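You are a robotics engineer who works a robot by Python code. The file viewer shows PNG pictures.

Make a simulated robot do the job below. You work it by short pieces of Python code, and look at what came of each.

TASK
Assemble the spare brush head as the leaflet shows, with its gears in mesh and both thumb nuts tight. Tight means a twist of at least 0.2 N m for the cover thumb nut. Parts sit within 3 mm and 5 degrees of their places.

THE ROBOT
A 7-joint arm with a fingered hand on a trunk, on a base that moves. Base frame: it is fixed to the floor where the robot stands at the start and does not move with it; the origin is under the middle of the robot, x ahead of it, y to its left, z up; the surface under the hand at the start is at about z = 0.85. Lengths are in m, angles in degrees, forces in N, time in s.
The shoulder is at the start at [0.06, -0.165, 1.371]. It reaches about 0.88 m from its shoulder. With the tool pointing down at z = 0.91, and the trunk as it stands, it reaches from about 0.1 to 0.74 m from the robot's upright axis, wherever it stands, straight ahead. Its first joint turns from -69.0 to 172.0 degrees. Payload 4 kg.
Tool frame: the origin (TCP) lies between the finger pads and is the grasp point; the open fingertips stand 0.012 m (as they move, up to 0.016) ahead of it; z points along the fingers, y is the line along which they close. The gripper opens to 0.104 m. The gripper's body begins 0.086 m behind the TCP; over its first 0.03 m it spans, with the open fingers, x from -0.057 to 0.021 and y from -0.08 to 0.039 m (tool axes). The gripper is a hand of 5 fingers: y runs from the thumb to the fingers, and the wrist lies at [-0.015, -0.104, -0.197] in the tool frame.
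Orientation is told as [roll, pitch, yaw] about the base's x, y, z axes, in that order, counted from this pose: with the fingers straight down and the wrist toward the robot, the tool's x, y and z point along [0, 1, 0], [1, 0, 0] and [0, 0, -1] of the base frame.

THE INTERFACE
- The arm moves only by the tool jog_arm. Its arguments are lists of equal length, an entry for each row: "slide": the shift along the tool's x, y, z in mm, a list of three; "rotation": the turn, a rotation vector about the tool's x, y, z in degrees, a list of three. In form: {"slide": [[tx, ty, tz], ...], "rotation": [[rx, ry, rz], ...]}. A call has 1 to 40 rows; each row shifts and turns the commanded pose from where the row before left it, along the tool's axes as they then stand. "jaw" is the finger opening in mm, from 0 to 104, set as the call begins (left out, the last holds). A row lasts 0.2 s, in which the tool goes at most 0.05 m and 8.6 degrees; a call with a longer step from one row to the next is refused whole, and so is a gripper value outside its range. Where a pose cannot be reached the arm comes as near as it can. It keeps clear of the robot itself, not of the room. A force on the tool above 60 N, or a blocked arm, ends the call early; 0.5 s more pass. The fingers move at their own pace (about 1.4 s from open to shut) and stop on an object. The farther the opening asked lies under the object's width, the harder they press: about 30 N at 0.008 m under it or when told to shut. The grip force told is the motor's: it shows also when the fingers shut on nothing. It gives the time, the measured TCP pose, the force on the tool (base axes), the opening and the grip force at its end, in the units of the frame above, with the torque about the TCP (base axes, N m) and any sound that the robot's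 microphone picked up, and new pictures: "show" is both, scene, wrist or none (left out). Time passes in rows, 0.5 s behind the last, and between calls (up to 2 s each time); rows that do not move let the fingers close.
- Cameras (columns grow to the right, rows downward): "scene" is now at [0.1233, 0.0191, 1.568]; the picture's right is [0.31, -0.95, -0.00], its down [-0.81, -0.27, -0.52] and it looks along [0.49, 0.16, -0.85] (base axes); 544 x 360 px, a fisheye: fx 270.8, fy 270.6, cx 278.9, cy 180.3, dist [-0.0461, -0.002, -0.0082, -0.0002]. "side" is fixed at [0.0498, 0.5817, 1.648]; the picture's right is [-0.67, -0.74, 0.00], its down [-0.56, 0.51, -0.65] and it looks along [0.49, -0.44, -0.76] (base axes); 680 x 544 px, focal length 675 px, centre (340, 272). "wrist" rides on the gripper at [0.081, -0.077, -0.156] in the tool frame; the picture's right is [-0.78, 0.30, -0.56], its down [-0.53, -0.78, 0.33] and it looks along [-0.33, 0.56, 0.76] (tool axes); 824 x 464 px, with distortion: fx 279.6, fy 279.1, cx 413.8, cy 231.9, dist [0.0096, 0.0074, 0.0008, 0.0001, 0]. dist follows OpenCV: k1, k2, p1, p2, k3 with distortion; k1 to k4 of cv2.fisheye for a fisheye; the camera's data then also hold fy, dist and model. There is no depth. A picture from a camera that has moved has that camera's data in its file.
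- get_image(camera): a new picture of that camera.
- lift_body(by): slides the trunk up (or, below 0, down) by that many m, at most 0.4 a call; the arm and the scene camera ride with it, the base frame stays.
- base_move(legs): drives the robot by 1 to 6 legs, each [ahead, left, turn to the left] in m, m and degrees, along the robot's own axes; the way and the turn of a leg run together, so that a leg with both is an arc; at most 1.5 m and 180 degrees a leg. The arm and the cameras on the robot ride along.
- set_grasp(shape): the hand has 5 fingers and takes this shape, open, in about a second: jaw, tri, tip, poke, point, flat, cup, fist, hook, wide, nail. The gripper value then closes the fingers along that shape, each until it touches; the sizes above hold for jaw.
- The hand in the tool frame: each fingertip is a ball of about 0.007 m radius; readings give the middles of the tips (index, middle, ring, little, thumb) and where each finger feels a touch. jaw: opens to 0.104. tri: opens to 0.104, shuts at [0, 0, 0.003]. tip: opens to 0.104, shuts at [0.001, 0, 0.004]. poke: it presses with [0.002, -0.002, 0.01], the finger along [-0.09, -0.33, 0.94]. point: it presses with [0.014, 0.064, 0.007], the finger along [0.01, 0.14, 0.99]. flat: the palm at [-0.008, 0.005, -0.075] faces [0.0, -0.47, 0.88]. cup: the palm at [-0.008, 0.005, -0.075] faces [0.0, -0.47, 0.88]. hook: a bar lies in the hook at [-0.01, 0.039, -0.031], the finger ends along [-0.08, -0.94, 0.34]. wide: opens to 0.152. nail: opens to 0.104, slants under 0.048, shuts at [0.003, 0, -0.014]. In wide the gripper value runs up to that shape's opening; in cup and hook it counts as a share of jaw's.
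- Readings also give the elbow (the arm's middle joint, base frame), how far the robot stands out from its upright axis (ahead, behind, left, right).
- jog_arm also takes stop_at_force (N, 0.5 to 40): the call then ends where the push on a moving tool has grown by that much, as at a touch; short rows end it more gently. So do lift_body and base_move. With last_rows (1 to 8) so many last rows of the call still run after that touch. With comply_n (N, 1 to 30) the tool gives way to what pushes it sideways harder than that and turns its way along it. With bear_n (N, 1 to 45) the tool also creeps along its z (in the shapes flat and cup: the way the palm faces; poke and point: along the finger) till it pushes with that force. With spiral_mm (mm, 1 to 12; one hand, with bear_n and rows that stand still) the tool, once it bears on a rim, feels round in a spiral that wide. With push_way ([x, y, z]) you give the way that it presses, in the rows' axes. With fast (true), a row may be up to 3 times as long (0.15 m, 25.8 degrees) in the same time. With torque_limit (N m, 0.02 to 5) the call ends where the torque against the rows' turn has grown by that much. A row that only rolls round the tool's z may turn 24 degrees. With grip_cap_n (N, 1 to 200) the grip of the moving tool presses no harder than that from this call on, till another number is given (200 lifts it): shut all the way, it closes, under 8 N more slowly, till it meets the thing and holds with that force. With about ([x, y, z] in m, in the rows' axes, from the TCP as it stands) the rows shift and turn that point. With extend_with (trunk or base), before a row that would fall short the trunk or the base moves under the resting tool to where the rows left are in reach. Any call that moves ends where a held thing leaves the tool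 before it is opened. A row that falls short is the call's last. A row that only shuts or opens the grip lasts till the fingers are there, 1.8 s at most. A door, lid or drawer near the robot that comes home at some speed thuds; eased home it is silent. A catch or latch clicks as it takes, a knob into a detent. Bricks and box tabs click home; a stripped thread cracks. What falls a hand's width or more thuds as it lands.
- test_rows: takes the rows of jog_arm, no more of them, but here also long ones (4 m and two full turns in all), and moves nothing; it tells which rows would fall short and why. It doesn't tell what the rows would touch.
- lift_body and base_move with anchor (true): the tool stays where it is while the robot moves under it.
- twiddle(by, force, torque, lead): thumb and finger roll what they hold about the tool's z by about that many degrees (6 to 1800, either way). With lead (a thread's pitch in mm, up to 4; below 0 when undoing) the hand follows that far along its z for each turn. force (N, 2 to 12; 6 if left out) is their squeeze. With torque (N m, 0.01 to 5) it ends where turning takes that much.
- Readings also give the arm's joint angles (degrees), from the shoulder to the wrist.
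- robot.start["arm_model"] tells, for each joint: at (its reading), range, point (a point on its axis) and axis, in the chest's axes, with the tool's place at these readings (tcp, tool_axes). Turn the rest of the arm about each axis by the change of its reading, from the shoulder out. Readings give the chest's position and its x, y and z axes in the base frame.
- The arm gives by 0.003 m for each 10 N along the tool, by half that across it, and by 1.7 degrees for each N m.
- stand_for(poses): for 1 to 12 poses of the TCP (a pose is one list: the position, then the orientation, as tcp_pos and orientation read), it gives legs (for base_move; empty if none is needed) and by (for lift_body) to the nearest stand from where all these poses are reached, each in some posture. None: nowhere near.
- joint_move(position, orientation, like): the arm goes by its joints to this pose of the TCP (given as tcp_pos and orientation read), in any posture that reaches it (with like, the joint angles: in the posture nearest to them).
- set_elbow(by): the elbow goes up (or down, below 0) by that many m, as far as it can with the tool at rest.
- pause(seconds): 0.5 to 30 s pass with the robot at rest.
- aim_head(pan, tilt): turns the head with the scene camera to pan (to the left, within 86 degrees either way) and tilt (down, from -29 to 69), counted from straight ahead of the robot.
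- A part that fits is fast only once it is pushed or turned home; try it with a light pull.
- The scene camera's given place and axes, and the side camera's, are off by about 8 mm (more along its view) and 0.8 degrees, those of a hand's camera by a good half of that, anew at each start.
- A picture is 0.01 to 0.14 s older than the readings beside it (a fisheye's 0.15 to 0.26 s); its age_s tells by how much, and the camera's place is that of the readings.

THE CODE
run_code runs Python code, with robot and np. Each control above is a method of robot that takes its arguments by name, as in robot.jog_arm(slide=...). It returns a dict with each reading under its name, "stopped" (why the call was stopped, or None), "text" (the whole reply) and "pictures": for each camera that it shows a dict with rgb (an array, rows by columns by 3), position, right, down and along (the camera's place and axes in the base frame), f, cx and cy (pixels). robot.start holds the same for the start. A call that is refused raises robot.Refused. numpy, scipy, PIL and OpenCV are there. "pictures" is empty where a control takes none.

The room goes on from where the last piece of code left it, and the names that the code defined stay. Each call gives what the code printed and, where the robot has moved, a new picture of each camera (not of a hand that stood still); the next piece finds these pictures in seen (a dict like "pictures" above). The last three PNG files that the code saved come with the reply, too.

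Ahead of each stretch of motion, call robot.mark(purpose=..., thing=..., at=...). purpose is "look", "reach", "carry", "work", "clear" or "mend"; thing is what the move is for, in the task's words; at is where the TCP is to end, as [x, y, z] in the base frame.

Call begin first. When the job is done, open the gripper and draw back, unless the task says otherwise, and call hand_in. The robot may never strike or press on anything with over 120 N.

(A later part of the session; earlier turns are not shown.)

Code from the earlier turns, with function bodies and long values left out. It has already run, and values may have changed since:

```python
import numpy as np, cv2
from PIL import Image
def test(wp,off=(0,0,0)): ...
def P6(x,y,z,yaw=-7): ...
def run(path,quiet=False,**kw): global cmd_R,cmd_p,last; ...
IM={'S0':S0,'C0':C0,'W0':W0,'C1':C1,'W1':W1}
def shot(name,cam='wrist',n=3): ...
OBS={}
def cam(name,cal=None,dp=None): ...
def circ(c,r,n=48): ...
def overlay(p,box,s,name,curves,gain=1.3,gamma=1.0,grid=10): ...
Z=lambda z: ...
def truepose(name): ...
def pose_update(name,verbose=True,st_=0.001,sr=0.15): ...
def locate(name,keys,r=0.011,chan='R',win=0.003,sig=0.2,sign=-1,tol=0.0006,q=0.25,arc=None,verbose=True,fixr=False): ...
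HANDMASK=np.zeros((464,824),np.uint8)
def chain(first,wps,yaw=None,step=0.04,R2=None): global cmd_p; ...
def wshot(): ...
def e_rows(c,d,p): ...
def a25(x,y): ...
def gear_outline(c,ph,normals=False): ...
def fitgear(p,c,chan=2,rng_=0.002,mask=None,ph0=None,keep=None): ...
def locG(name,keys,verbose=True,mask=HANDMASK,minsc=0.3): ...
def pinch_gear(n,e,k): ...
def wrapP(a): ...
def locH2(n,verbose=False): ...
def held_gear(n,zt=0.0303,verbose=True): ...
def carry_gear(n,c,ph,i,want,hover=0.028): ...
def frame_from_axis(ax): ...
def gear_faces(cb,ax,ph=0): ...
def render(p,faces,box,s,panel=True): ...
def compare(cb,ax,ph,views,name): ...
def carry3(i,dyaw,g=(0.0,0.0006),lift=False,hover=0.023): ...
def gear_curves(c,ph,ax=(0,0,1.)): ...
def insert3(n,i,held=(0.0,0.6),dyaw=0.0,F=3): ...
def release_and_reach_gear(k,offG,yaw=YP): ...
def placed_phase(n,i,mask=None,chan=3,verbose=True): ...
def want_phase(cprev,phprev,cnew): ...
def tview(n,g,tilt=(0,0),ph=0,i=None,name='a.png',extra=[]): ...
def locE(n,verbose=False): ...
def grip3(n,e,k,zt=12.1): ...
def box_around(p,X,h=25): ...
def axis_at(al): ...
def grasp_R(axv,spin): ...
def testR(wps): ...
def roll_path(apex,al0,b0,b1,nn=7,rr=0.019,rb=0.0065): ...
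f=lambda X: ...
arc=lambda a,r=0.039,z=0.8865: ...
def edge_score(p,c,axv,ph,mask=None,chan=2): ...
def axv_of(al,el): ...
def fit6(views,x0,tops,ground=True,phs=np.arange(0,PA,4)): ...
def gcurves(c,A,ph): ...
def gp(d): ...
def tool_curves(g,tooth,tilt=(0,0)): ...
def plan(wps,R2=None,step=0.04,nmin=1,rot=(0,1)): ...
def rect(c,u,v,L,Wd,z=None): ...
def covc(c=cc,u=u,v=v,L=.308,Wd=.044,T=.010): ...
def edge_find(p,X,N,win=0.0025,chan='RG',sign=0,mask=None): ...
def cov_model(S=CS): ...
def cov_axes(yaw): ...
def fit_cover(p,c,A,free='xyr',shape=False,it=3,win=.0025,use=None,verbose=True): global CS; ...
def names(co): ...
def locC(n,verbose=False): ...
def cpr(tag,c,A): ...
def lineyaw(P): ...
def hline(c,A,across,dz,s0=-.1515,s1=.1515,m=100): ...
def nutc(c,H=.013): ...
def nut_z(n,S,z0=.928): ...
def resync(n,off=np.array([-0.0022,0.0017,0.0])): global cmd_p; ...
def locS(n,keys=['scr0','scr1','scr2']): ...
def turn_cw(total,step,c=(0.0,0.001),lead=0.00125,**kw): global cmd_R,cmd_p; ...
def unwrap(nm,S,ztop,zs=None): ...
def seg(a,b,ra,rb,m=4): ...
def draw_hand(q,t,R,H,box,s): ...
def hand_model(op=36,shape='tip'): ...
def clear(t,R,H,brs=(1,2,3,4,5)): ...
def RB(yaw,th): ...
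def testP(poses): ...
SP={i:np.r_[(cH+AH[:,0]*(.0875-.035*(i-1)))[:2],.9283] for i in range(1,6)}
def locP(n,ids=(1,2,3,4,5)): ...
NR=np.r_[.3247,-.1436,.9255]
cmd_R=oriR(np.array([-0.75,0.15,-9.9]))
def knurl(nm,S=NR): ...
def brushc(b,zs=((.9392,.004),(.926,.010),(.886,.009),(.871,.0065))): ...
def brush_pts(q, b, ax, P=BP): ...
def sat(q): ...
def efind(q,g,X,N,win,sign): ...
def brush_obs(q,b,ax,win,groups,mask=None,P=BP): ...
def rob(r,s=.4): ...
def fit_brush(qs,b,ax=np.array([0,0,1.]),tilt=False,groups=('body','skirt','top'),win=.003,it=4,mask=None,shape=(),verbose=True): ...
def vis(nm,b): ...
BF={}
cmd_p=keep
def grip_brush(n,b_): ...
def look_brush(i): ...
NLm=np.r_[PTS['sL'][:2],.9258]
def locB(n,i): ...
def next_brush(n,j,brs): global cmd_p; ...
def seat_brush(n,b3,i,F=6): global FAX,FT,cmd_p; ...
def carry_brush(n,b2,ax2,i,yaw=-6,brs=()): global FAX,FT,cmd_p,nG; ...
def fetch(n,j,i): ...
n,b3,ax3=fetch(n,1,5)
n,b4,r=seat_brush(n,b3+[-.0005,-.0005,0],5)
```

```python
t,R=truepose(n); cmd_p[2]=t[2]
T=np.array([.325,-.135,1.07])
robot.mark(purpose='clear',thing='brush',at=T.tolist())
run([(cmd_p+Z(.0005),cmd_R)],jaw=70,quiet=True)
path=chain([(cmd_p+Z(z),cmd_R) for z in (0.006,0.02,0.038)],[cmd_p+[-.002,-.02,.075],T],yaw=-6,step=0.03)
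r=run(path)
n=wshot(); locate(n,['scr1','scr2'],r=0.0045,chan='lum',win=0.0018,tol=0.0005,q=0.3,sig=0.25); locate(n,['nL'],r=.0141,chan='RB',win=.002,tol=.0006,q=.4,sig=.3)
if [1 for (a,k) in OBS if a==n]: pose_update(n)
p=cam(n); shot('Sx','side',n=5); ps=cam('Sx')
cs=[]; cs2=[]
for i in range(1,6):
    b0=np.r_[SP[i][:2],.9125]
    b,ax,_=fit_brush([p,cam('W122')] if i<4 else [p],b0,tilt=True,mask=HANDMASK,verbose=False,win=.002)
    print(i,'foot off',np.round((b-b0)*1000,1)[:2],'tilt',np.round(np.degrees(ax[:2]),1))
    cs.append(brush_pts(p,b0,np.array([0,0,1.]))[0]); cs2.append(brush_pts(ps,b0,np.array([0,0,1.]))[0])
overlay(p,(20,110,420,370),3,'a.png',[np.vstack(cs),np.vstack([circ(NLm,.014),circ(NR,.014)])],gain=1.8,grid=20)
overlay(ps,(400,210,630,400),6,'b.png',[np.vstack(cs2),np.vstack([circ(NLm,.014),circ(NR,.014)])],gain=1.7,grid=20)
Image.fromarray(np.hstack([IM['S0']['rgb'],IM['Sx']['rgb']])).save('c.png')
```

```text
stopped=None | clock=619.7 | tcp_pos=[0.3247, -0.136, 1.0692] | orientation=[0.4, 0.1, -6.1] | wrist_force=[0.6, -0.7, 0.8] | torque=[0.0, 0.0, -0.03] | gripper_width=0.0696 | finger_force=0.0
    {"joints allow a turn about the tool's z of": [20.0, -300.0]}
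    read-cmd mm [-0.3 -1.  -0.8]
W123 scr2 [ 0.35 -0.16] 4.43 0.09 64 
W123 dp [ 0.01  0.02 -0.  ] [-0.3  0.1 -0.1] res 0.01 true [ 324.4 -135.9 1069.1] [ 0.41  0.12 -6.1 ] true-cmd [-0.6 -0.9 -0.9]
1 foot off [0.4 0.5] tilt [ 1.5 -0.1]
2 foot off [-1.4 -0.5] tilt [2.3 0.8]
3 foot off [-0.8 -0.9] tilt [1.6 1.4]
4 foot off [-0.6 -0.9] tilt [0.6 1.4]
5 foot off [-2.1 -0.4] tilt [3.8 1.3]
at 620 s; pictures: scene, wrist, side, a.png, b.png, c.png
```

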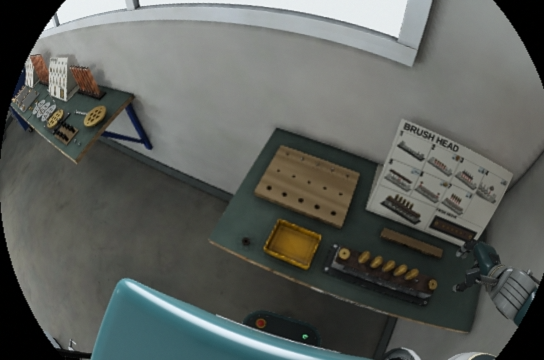

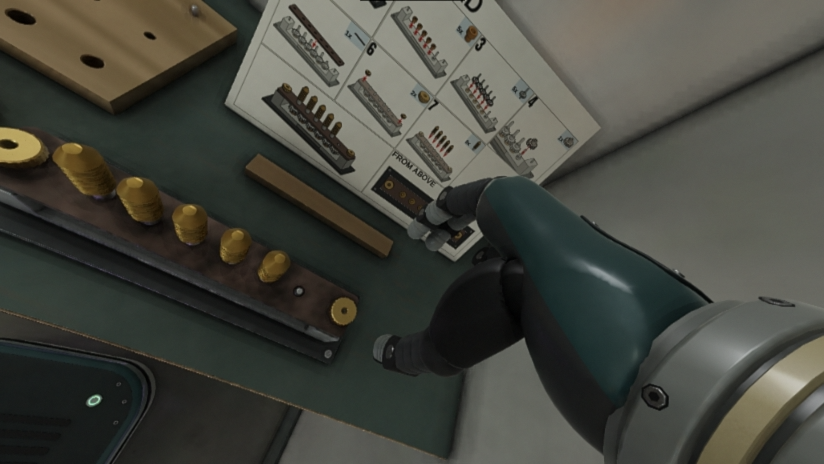

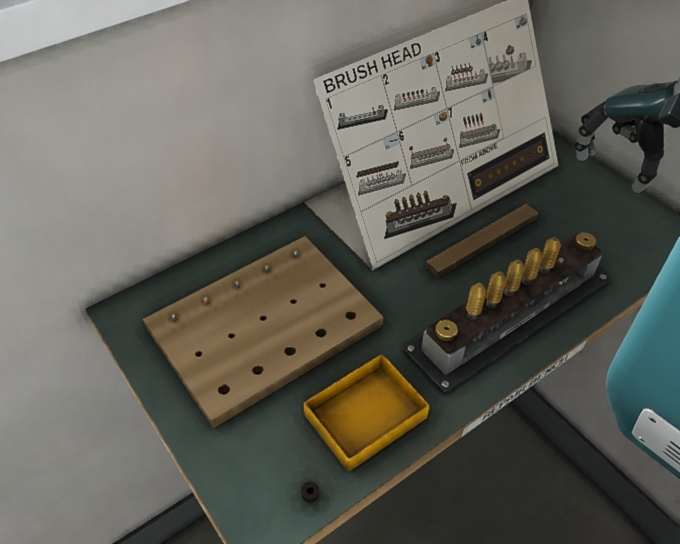

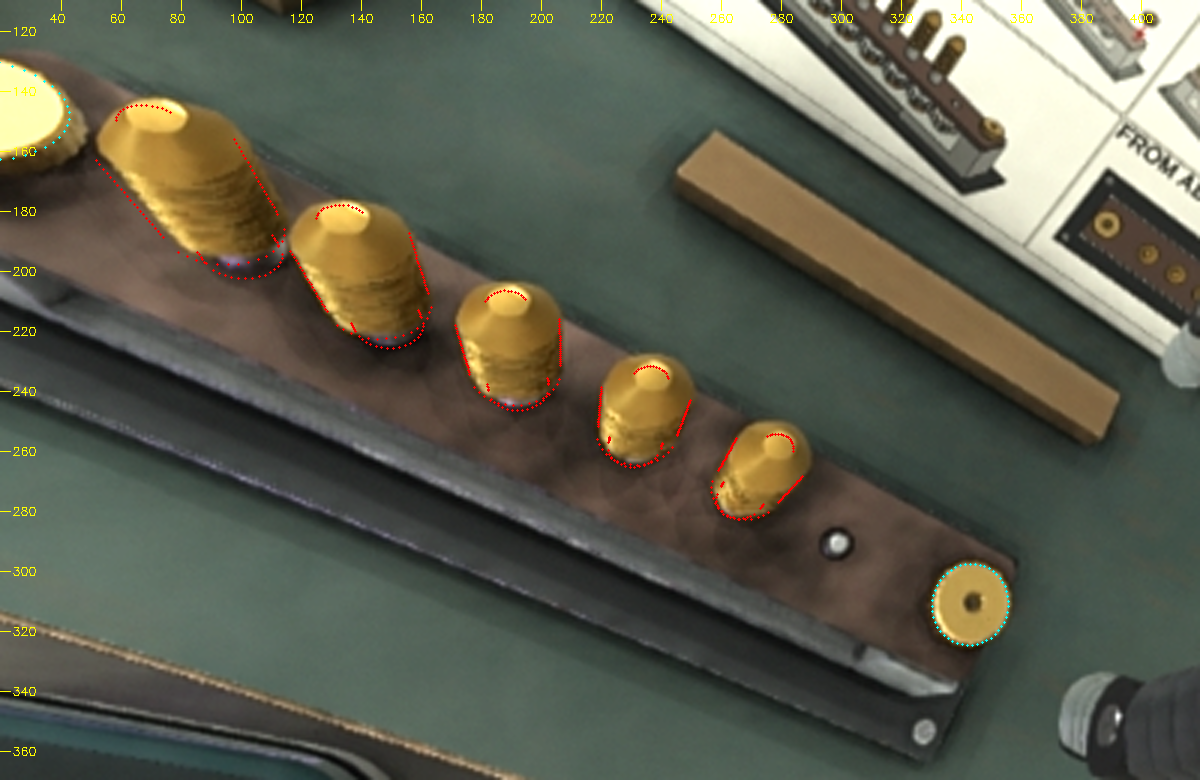

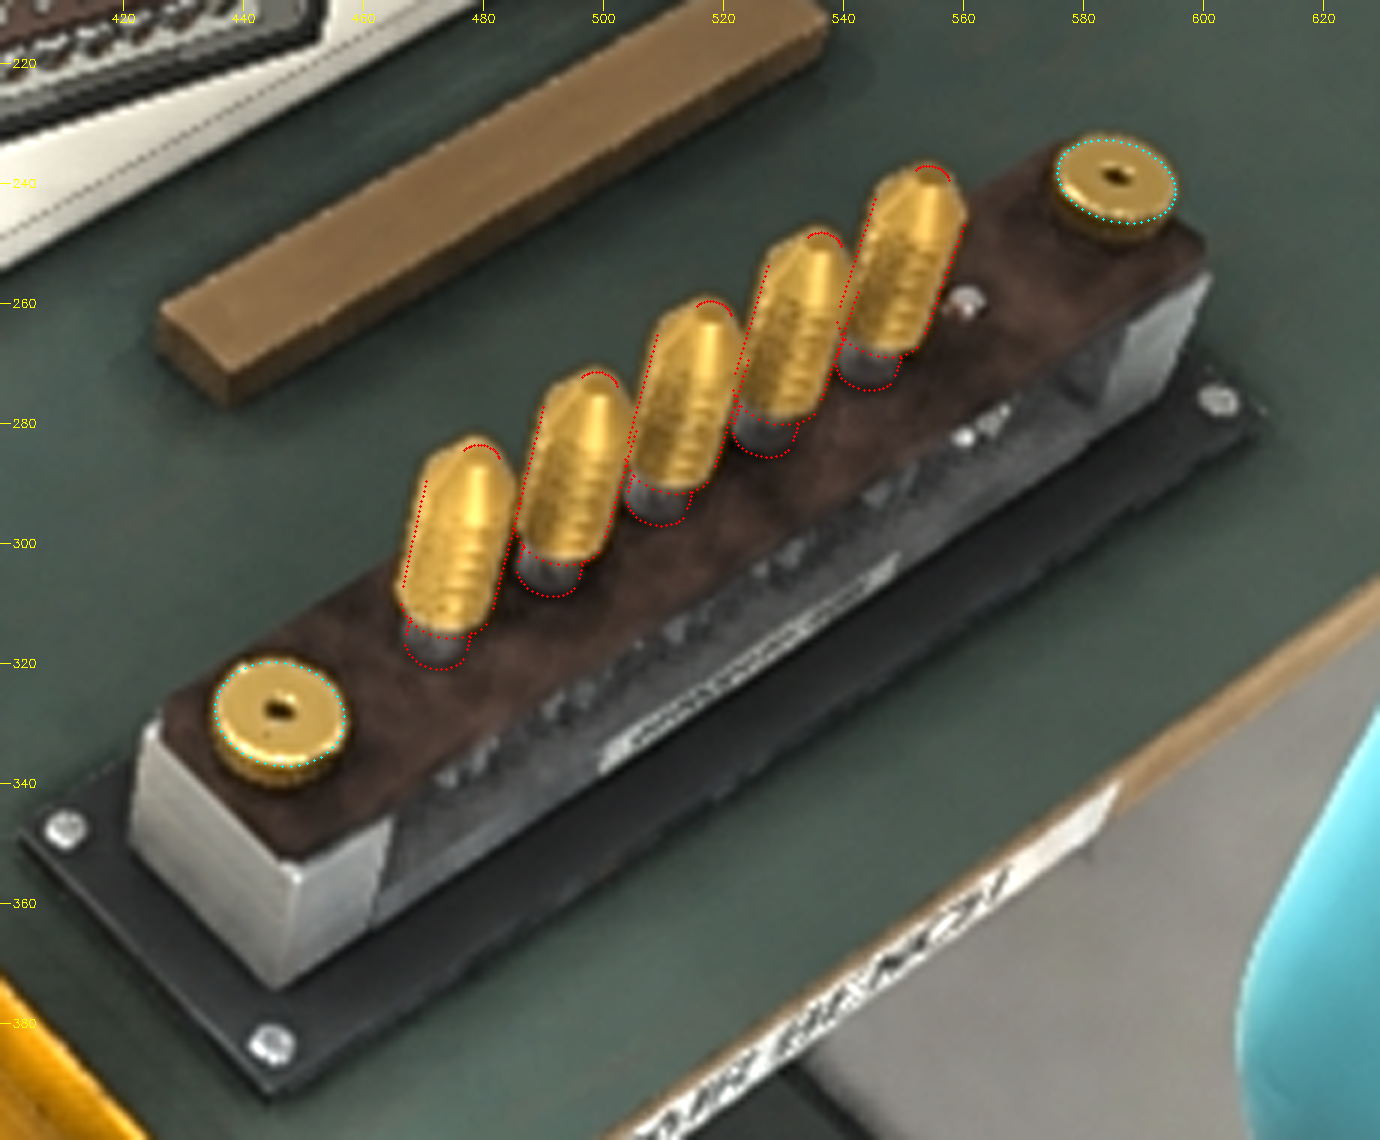

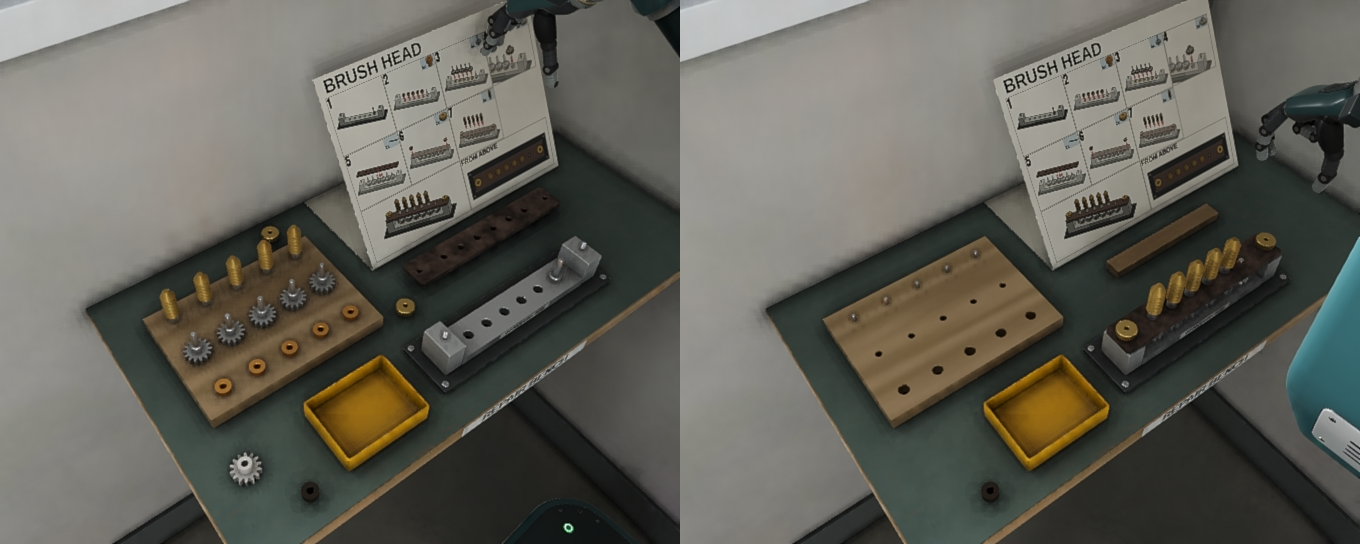

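```python
from PIL import Image
for cam in ["side","wrist"]:
    r = robot.get_image(camera=cam)
    p = r["pictures"][cam]
    im = Image.fromarray(p["rgb"].astype("uint8"))
    im = im.resize((im.width*2, im.height*2), Image.LANCZOS)
    im.save(f"/tmp/final_{cam}.png")
print(r["text"][:800])
```

```text
taken
at 620 s; pictures: final_side.png, final_wrist.png
```

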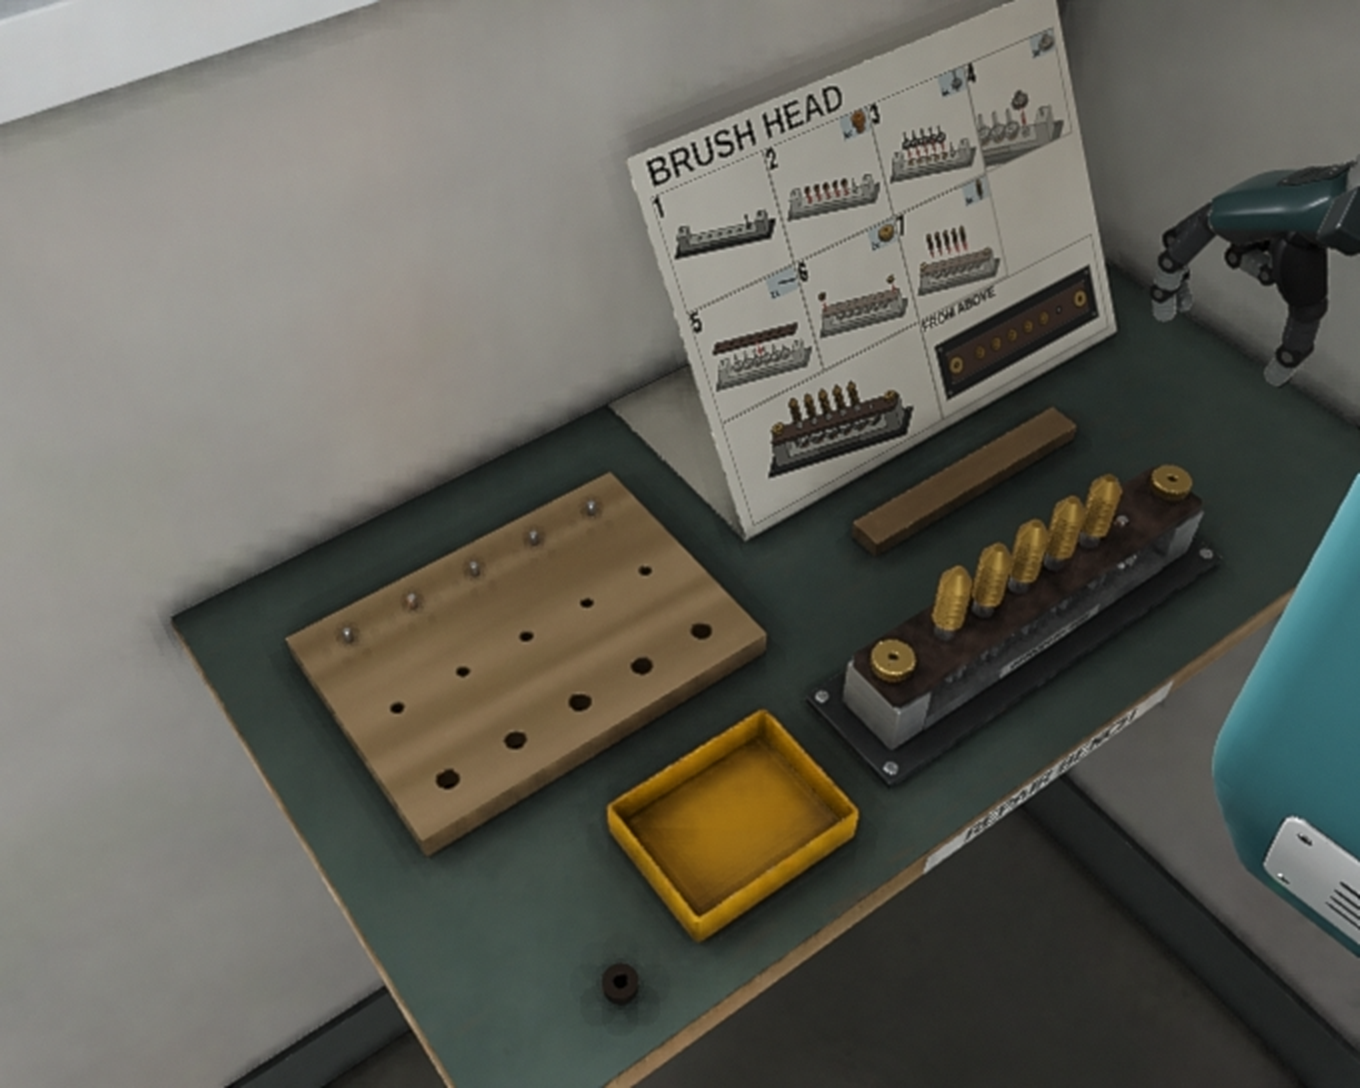

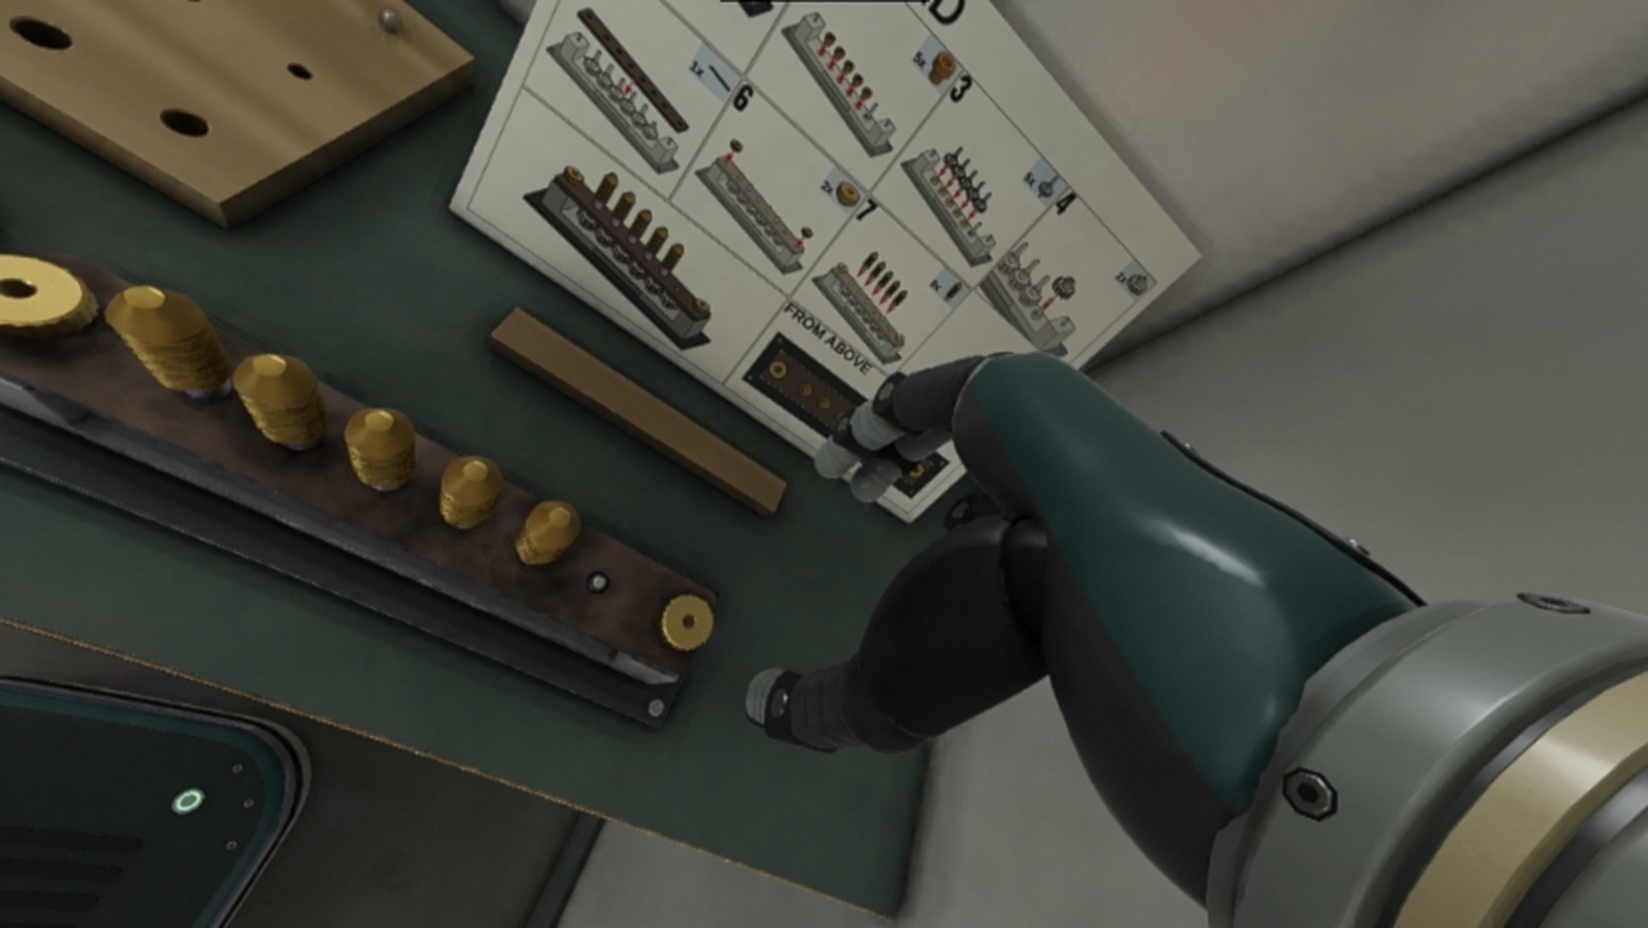

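Request:
hand_in()

```text
Handed in.
```

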